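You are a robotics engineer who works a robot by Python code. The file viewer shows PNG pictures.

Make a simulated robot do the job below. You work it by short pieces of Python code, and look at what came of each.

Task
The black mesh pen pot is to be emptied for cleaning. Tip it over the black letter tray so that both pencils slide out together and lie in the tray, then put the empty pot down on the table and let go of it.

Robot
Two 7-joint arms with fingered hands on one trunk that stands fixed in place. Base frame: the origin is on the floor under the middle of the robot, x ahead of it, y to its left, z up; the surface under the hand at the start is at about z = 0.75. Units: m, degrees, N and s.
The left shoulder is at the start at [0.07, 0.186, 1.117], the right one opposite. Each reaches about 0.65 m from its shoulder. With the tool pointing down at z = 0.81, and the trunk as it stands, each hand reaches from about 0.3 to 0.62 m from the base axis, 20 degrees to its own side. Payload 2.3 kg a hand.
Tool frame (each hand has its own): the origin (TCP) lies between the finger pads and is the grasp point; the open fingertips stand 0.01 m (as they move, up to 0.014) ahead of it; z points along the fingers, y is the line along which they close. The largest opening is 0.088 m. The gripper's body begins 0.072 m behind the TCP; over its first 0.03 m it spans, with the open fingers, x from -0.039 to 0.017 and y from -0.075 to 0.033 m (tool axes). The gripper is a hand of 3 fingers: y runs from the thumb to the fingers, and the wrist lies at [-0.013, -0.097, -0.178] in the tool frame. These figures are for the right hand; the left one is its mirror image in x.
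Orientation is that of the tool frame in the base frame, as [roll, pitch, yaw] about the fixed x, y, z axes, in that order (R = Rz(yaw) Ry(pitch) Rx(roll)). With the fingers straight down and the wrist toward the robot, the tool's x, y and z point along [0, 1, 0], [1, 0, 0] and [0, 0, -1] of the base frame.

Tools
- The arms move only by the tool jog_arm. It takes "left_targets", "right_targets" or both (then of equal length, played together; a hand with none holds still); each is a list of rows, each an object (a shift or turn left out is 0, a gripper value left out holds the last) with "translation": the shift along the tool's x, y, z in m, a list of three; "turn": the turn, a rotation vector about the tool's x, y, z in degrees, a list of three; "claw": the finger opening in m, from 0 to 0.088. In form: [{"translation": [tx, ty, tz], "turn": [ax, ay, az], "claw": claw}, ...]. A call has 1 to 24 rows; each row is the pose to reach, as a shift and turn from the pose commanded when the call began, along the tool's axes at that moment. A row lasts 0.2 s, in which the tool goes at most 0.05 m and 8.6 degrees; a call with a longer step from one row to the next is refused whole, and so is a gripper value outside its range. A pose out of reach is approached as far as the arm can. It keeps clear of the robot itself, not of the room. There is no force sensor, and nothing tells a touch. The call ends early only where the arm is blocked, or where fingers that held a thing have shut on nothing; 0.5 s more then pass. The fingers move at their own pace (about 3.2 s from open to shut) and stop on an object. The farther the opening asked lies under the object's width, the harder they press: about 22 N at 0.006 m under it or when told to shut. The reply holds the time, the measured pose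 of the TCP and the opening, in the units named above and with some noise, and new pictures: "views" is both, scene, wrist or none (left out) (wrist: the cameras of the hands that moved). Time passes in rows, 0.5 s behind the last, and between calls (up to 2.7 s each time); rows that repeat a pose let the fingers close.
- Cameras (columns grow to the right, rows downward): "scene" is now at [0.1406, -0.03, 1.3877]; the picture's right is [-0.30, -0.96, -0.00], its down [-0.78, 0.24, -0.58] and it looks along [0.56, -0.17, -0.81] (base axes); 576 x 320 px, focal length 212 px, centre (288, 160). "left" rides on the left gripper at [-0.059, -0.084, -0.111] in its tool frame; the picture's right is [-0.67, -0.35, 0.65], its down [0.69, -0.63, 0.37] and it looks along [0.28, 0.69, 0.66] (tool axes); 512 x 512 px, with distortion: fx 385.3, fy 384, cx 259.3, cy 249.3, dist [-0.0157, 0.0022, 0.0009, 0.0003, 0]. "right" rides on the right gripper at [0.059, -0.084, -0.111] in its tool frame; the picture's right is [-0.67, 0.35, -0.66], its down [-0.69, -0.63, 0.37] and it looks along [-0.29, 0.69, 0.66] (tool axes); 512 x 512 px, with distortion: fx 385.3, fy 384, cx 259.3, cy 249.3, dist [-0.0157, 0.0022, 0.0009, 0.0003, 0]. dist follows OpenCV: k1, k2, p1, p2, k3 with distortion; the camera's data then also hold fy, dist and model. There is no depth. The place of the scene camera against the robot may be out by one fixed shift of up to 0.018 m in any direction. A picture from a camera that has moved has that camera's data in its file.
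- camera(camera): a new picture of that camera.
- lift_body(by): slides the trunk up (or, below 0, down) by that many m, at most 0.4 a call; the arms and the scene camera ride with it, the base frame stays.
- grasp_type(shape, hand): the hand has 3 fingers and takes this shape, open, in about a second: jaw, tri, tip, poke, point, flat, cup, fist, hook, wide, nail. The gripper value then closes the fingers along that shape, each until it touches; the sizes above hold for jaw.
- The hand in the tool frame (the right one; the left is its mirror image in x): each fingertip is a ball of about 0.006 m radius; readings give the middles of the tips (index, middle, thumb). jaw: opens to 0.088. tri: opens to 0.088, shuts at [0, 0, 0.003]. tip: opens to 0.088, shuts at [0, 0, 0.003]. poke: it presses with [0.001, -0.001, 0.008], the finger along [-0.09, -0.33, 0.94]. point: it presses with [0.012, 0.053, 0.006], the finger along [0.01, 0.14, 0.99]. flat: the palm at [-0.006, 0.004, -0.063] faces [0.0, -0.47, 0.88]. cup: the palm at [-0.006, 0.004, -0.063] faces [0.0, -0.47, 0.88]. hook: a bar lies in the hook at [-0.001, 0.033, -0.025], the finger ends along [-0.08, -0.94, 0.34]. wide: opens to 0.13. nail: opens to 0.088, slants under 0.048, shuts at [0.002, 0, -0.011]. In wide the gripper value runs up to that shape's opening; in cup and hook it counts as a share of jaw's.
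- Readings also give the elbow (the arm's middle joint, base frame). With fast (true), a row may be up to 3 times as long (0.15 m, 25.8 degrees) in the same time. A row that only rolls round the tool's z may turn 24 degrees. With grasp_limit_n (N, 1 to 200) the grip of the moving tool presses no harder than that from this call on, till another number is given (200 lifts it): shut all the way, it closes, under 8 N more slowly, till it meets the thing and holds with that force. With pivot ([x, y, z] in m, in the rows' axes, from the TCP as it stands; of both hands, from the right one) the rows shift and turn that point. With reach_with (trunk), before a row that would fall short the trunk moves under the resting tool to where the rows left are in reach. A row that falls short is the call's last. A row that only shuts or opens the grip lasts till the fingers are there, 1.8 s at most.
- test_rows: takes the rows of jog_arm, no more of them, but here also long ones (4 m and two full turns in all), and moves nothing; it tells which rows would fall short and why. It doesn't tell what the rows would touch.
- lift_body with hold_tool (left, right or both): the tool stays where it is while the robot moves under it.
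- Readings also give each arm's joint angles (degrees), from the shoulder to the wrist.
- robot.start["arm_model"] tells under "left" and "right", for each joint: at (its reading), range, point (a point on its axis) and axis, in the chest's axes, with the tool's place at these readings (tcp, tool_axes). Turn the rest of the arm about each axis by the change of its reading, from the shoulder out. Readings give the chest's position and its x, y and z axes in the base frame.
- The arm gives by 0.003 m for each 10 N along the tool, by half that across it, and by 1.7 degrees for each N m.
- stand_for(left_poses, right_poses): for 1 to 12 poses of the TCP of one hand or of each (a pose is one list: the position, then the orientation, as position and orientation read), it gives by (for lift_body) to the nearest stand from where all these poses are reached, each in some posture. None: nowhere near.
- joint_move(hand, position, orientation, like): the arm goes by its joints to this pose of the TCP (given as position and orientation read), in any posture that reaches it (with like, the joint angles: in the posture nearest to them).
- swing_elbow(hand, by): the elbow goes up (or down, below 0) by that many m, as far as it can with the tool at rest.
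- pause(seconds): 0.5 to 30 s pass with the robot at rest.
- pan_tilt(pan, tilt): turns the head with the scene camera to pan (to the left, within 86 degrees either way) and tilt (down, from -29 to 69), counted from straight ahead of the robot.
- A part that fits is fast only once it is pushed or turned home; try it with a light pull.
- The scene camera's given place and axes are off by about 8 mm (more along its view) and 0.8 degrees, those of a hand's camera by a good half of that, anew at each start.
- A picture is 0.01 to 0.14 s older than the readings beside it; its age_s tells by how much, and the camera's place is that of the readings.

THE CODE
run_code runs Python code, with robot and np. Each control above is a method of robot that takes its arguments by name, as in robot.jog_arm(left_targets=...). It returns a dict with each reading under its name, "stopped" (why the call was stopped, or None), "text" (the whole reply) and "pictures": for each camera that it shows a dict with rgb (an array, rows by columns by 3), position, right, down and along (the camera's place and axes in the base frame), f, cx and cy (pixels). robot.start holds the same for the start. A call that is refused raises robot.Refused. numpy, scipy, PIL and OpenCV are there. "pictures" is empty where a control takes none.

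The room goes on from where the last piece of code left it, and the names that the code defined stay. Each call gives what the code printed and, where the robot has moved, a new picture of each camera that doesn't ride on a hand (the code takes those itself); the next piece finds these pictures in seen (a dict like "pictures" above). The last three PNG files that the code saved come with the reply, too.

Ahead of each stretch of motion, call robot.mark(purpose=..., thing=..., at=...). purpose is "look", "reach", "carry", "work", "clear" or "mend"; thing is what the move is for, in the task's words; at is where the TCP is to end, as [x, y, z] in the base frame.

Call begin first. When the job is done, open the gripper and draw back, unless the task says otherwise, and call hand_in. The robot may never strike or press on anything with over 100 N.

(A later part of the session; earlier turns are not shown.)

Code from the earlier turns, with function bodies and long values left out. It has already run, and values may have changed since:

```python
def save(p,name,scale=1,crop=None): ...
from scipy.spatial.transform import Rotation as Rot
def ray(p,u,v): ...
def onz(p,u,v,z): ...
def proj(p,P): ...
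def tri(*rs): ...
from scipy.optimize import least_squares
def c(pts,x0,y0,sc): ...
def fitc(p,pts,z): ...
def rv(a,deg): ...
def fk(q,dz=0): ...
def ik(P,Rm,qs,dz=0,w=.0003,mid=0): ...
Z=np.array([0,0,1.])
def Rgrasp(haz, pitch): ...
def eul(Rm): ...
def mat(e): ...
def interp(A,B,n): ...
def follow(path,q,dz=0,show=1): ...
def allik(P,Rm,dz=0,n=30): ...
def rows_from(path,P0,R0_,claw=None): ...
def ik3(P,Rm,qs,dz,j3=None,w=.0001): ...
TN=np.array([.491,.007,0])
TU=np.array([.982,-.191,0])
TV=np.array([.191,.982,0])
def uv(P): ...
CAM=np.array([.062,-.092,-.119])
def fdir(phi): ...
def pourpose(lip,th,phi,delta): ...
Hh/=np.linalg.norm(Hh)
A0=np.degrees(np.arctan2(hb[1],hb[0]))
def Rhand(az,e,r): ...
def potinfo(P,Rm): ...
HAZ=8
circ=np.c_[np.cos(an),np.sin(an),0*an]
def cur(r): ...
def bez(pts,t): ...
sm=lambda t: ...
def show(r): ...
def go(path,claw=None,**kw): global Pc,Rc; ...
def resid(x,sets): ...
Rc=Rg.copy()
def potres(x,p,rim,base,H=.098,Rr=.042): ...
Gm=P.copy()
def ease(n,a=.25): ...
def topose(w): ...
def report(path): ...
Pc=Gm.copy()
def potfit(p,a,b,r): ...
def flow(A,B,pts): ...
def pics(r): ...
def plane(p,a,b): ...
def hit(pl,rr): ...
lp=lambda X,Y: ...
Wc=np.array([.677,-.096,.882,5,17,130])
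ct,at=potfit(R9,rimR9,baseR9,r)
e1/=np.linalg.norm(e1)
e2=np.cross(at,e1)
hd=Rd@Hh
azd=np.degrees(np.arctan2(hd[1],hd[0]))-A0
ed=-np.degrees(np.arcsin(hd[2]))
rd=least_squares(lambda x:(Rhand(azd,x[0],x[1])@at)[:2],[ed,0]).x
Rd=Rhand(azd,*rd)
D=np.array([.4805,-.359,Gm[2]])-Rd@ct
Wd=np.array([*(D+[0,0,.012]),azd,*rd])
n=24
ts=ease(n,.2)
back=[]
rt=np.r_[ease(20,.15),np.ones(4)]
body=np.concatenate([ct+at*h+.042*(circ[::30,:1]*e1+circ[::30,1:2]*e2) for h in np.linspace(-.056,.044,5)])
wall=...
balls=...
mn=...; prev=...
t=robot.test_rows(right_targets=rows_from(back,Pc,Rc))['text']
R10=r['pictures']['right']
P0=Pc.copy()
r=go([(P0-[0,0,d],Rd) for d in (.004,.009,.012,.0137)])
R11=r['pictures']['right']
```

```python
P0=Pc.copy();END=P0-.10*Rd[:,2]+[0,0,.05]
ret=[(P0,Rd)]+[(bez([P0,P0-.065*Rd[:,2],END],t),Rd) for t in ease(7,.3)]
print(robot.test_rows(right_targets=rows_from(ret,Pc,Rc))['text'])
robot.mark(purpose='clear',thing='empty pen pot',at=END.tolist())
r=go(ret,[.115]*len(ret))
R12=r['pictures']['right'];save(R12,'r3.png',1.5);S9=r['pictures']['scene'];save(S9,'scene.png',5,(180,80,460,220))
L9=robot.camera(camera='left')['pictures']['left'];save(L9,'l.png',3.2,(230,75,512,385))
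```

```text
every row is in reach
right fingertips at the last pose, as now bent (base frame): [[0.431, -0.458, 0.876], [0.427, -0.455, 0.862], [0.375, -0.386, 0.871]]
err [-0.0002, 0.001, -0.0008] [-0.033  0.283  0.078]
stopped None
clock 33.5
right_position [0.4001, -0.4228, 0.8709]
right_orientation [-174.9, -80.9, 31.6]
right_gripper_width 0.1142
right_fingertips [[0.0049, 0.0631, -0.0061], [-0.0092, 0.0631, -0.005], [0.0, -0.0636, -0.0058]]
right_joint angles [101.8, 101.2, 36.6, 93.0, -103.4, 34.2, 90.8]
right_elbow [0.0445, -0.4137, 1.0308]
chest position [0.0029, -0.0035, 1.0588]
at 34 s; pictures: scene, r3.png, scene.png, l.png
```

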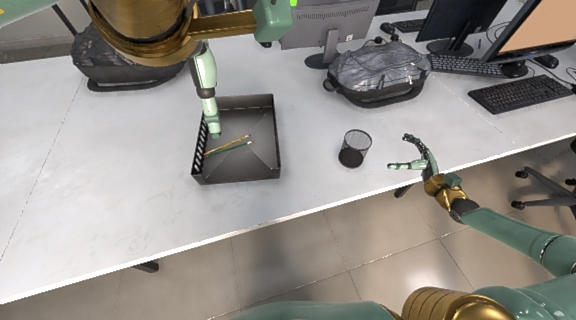

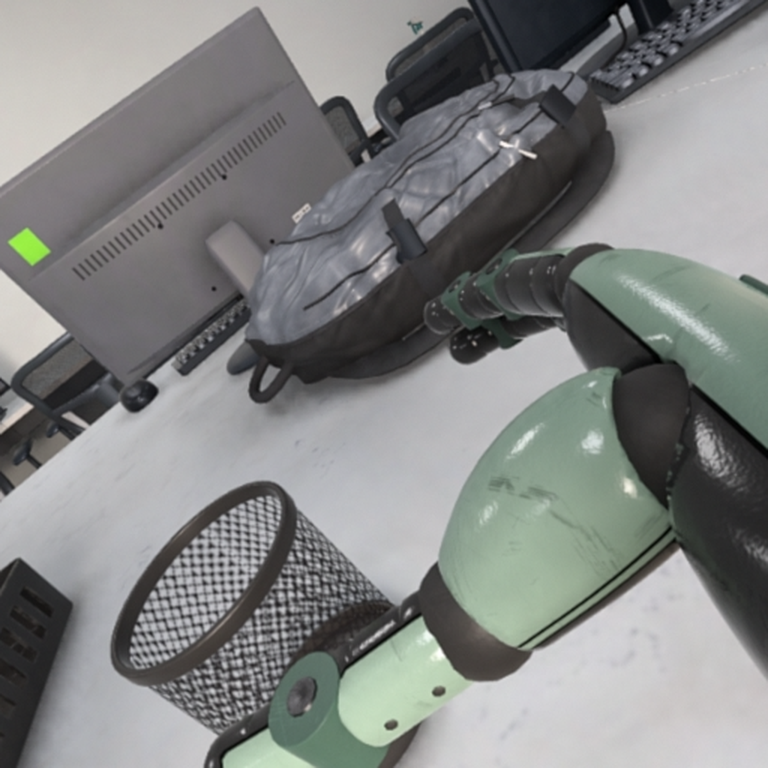

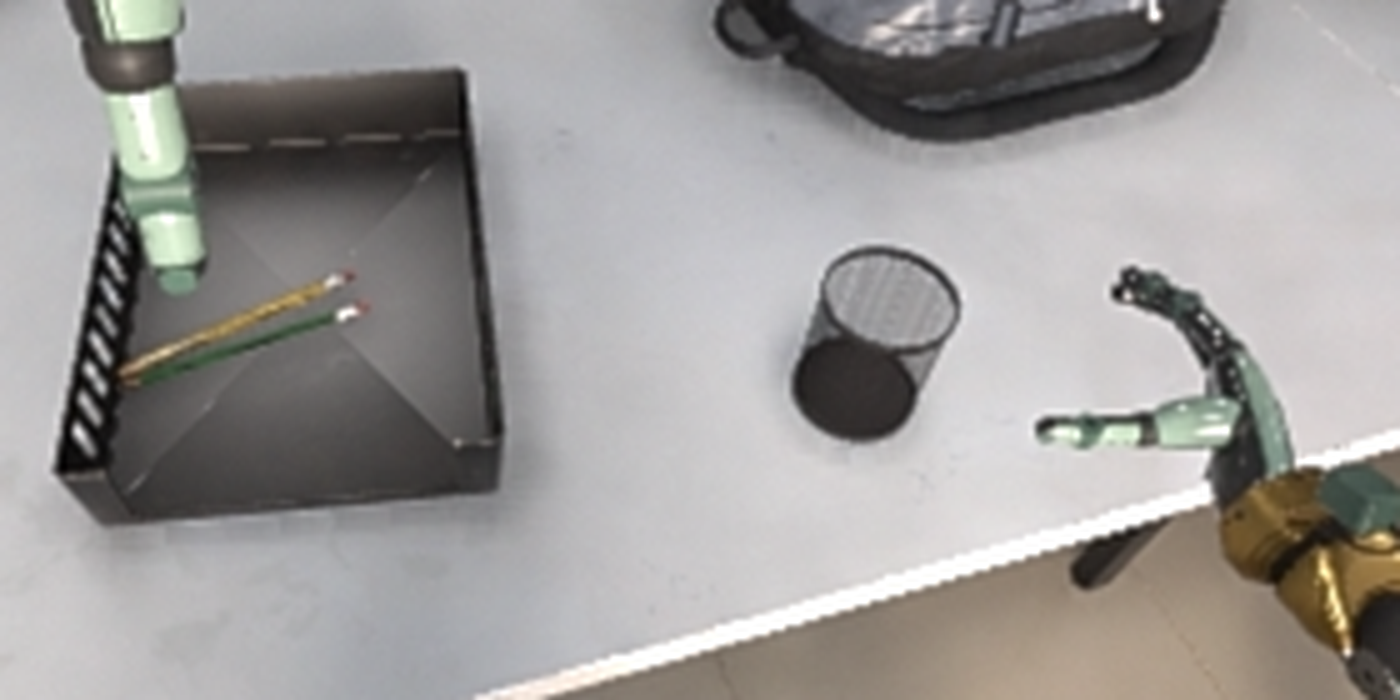

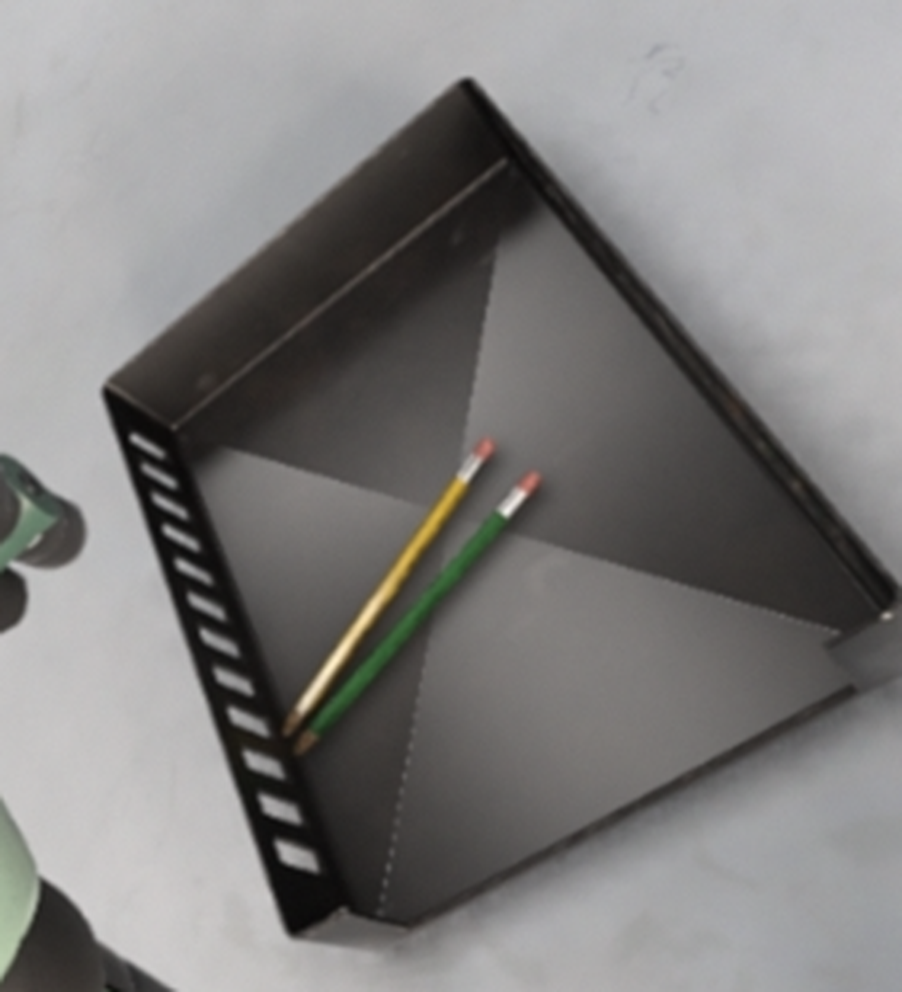

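Request:
hand_in()

```text
Handed in.
```

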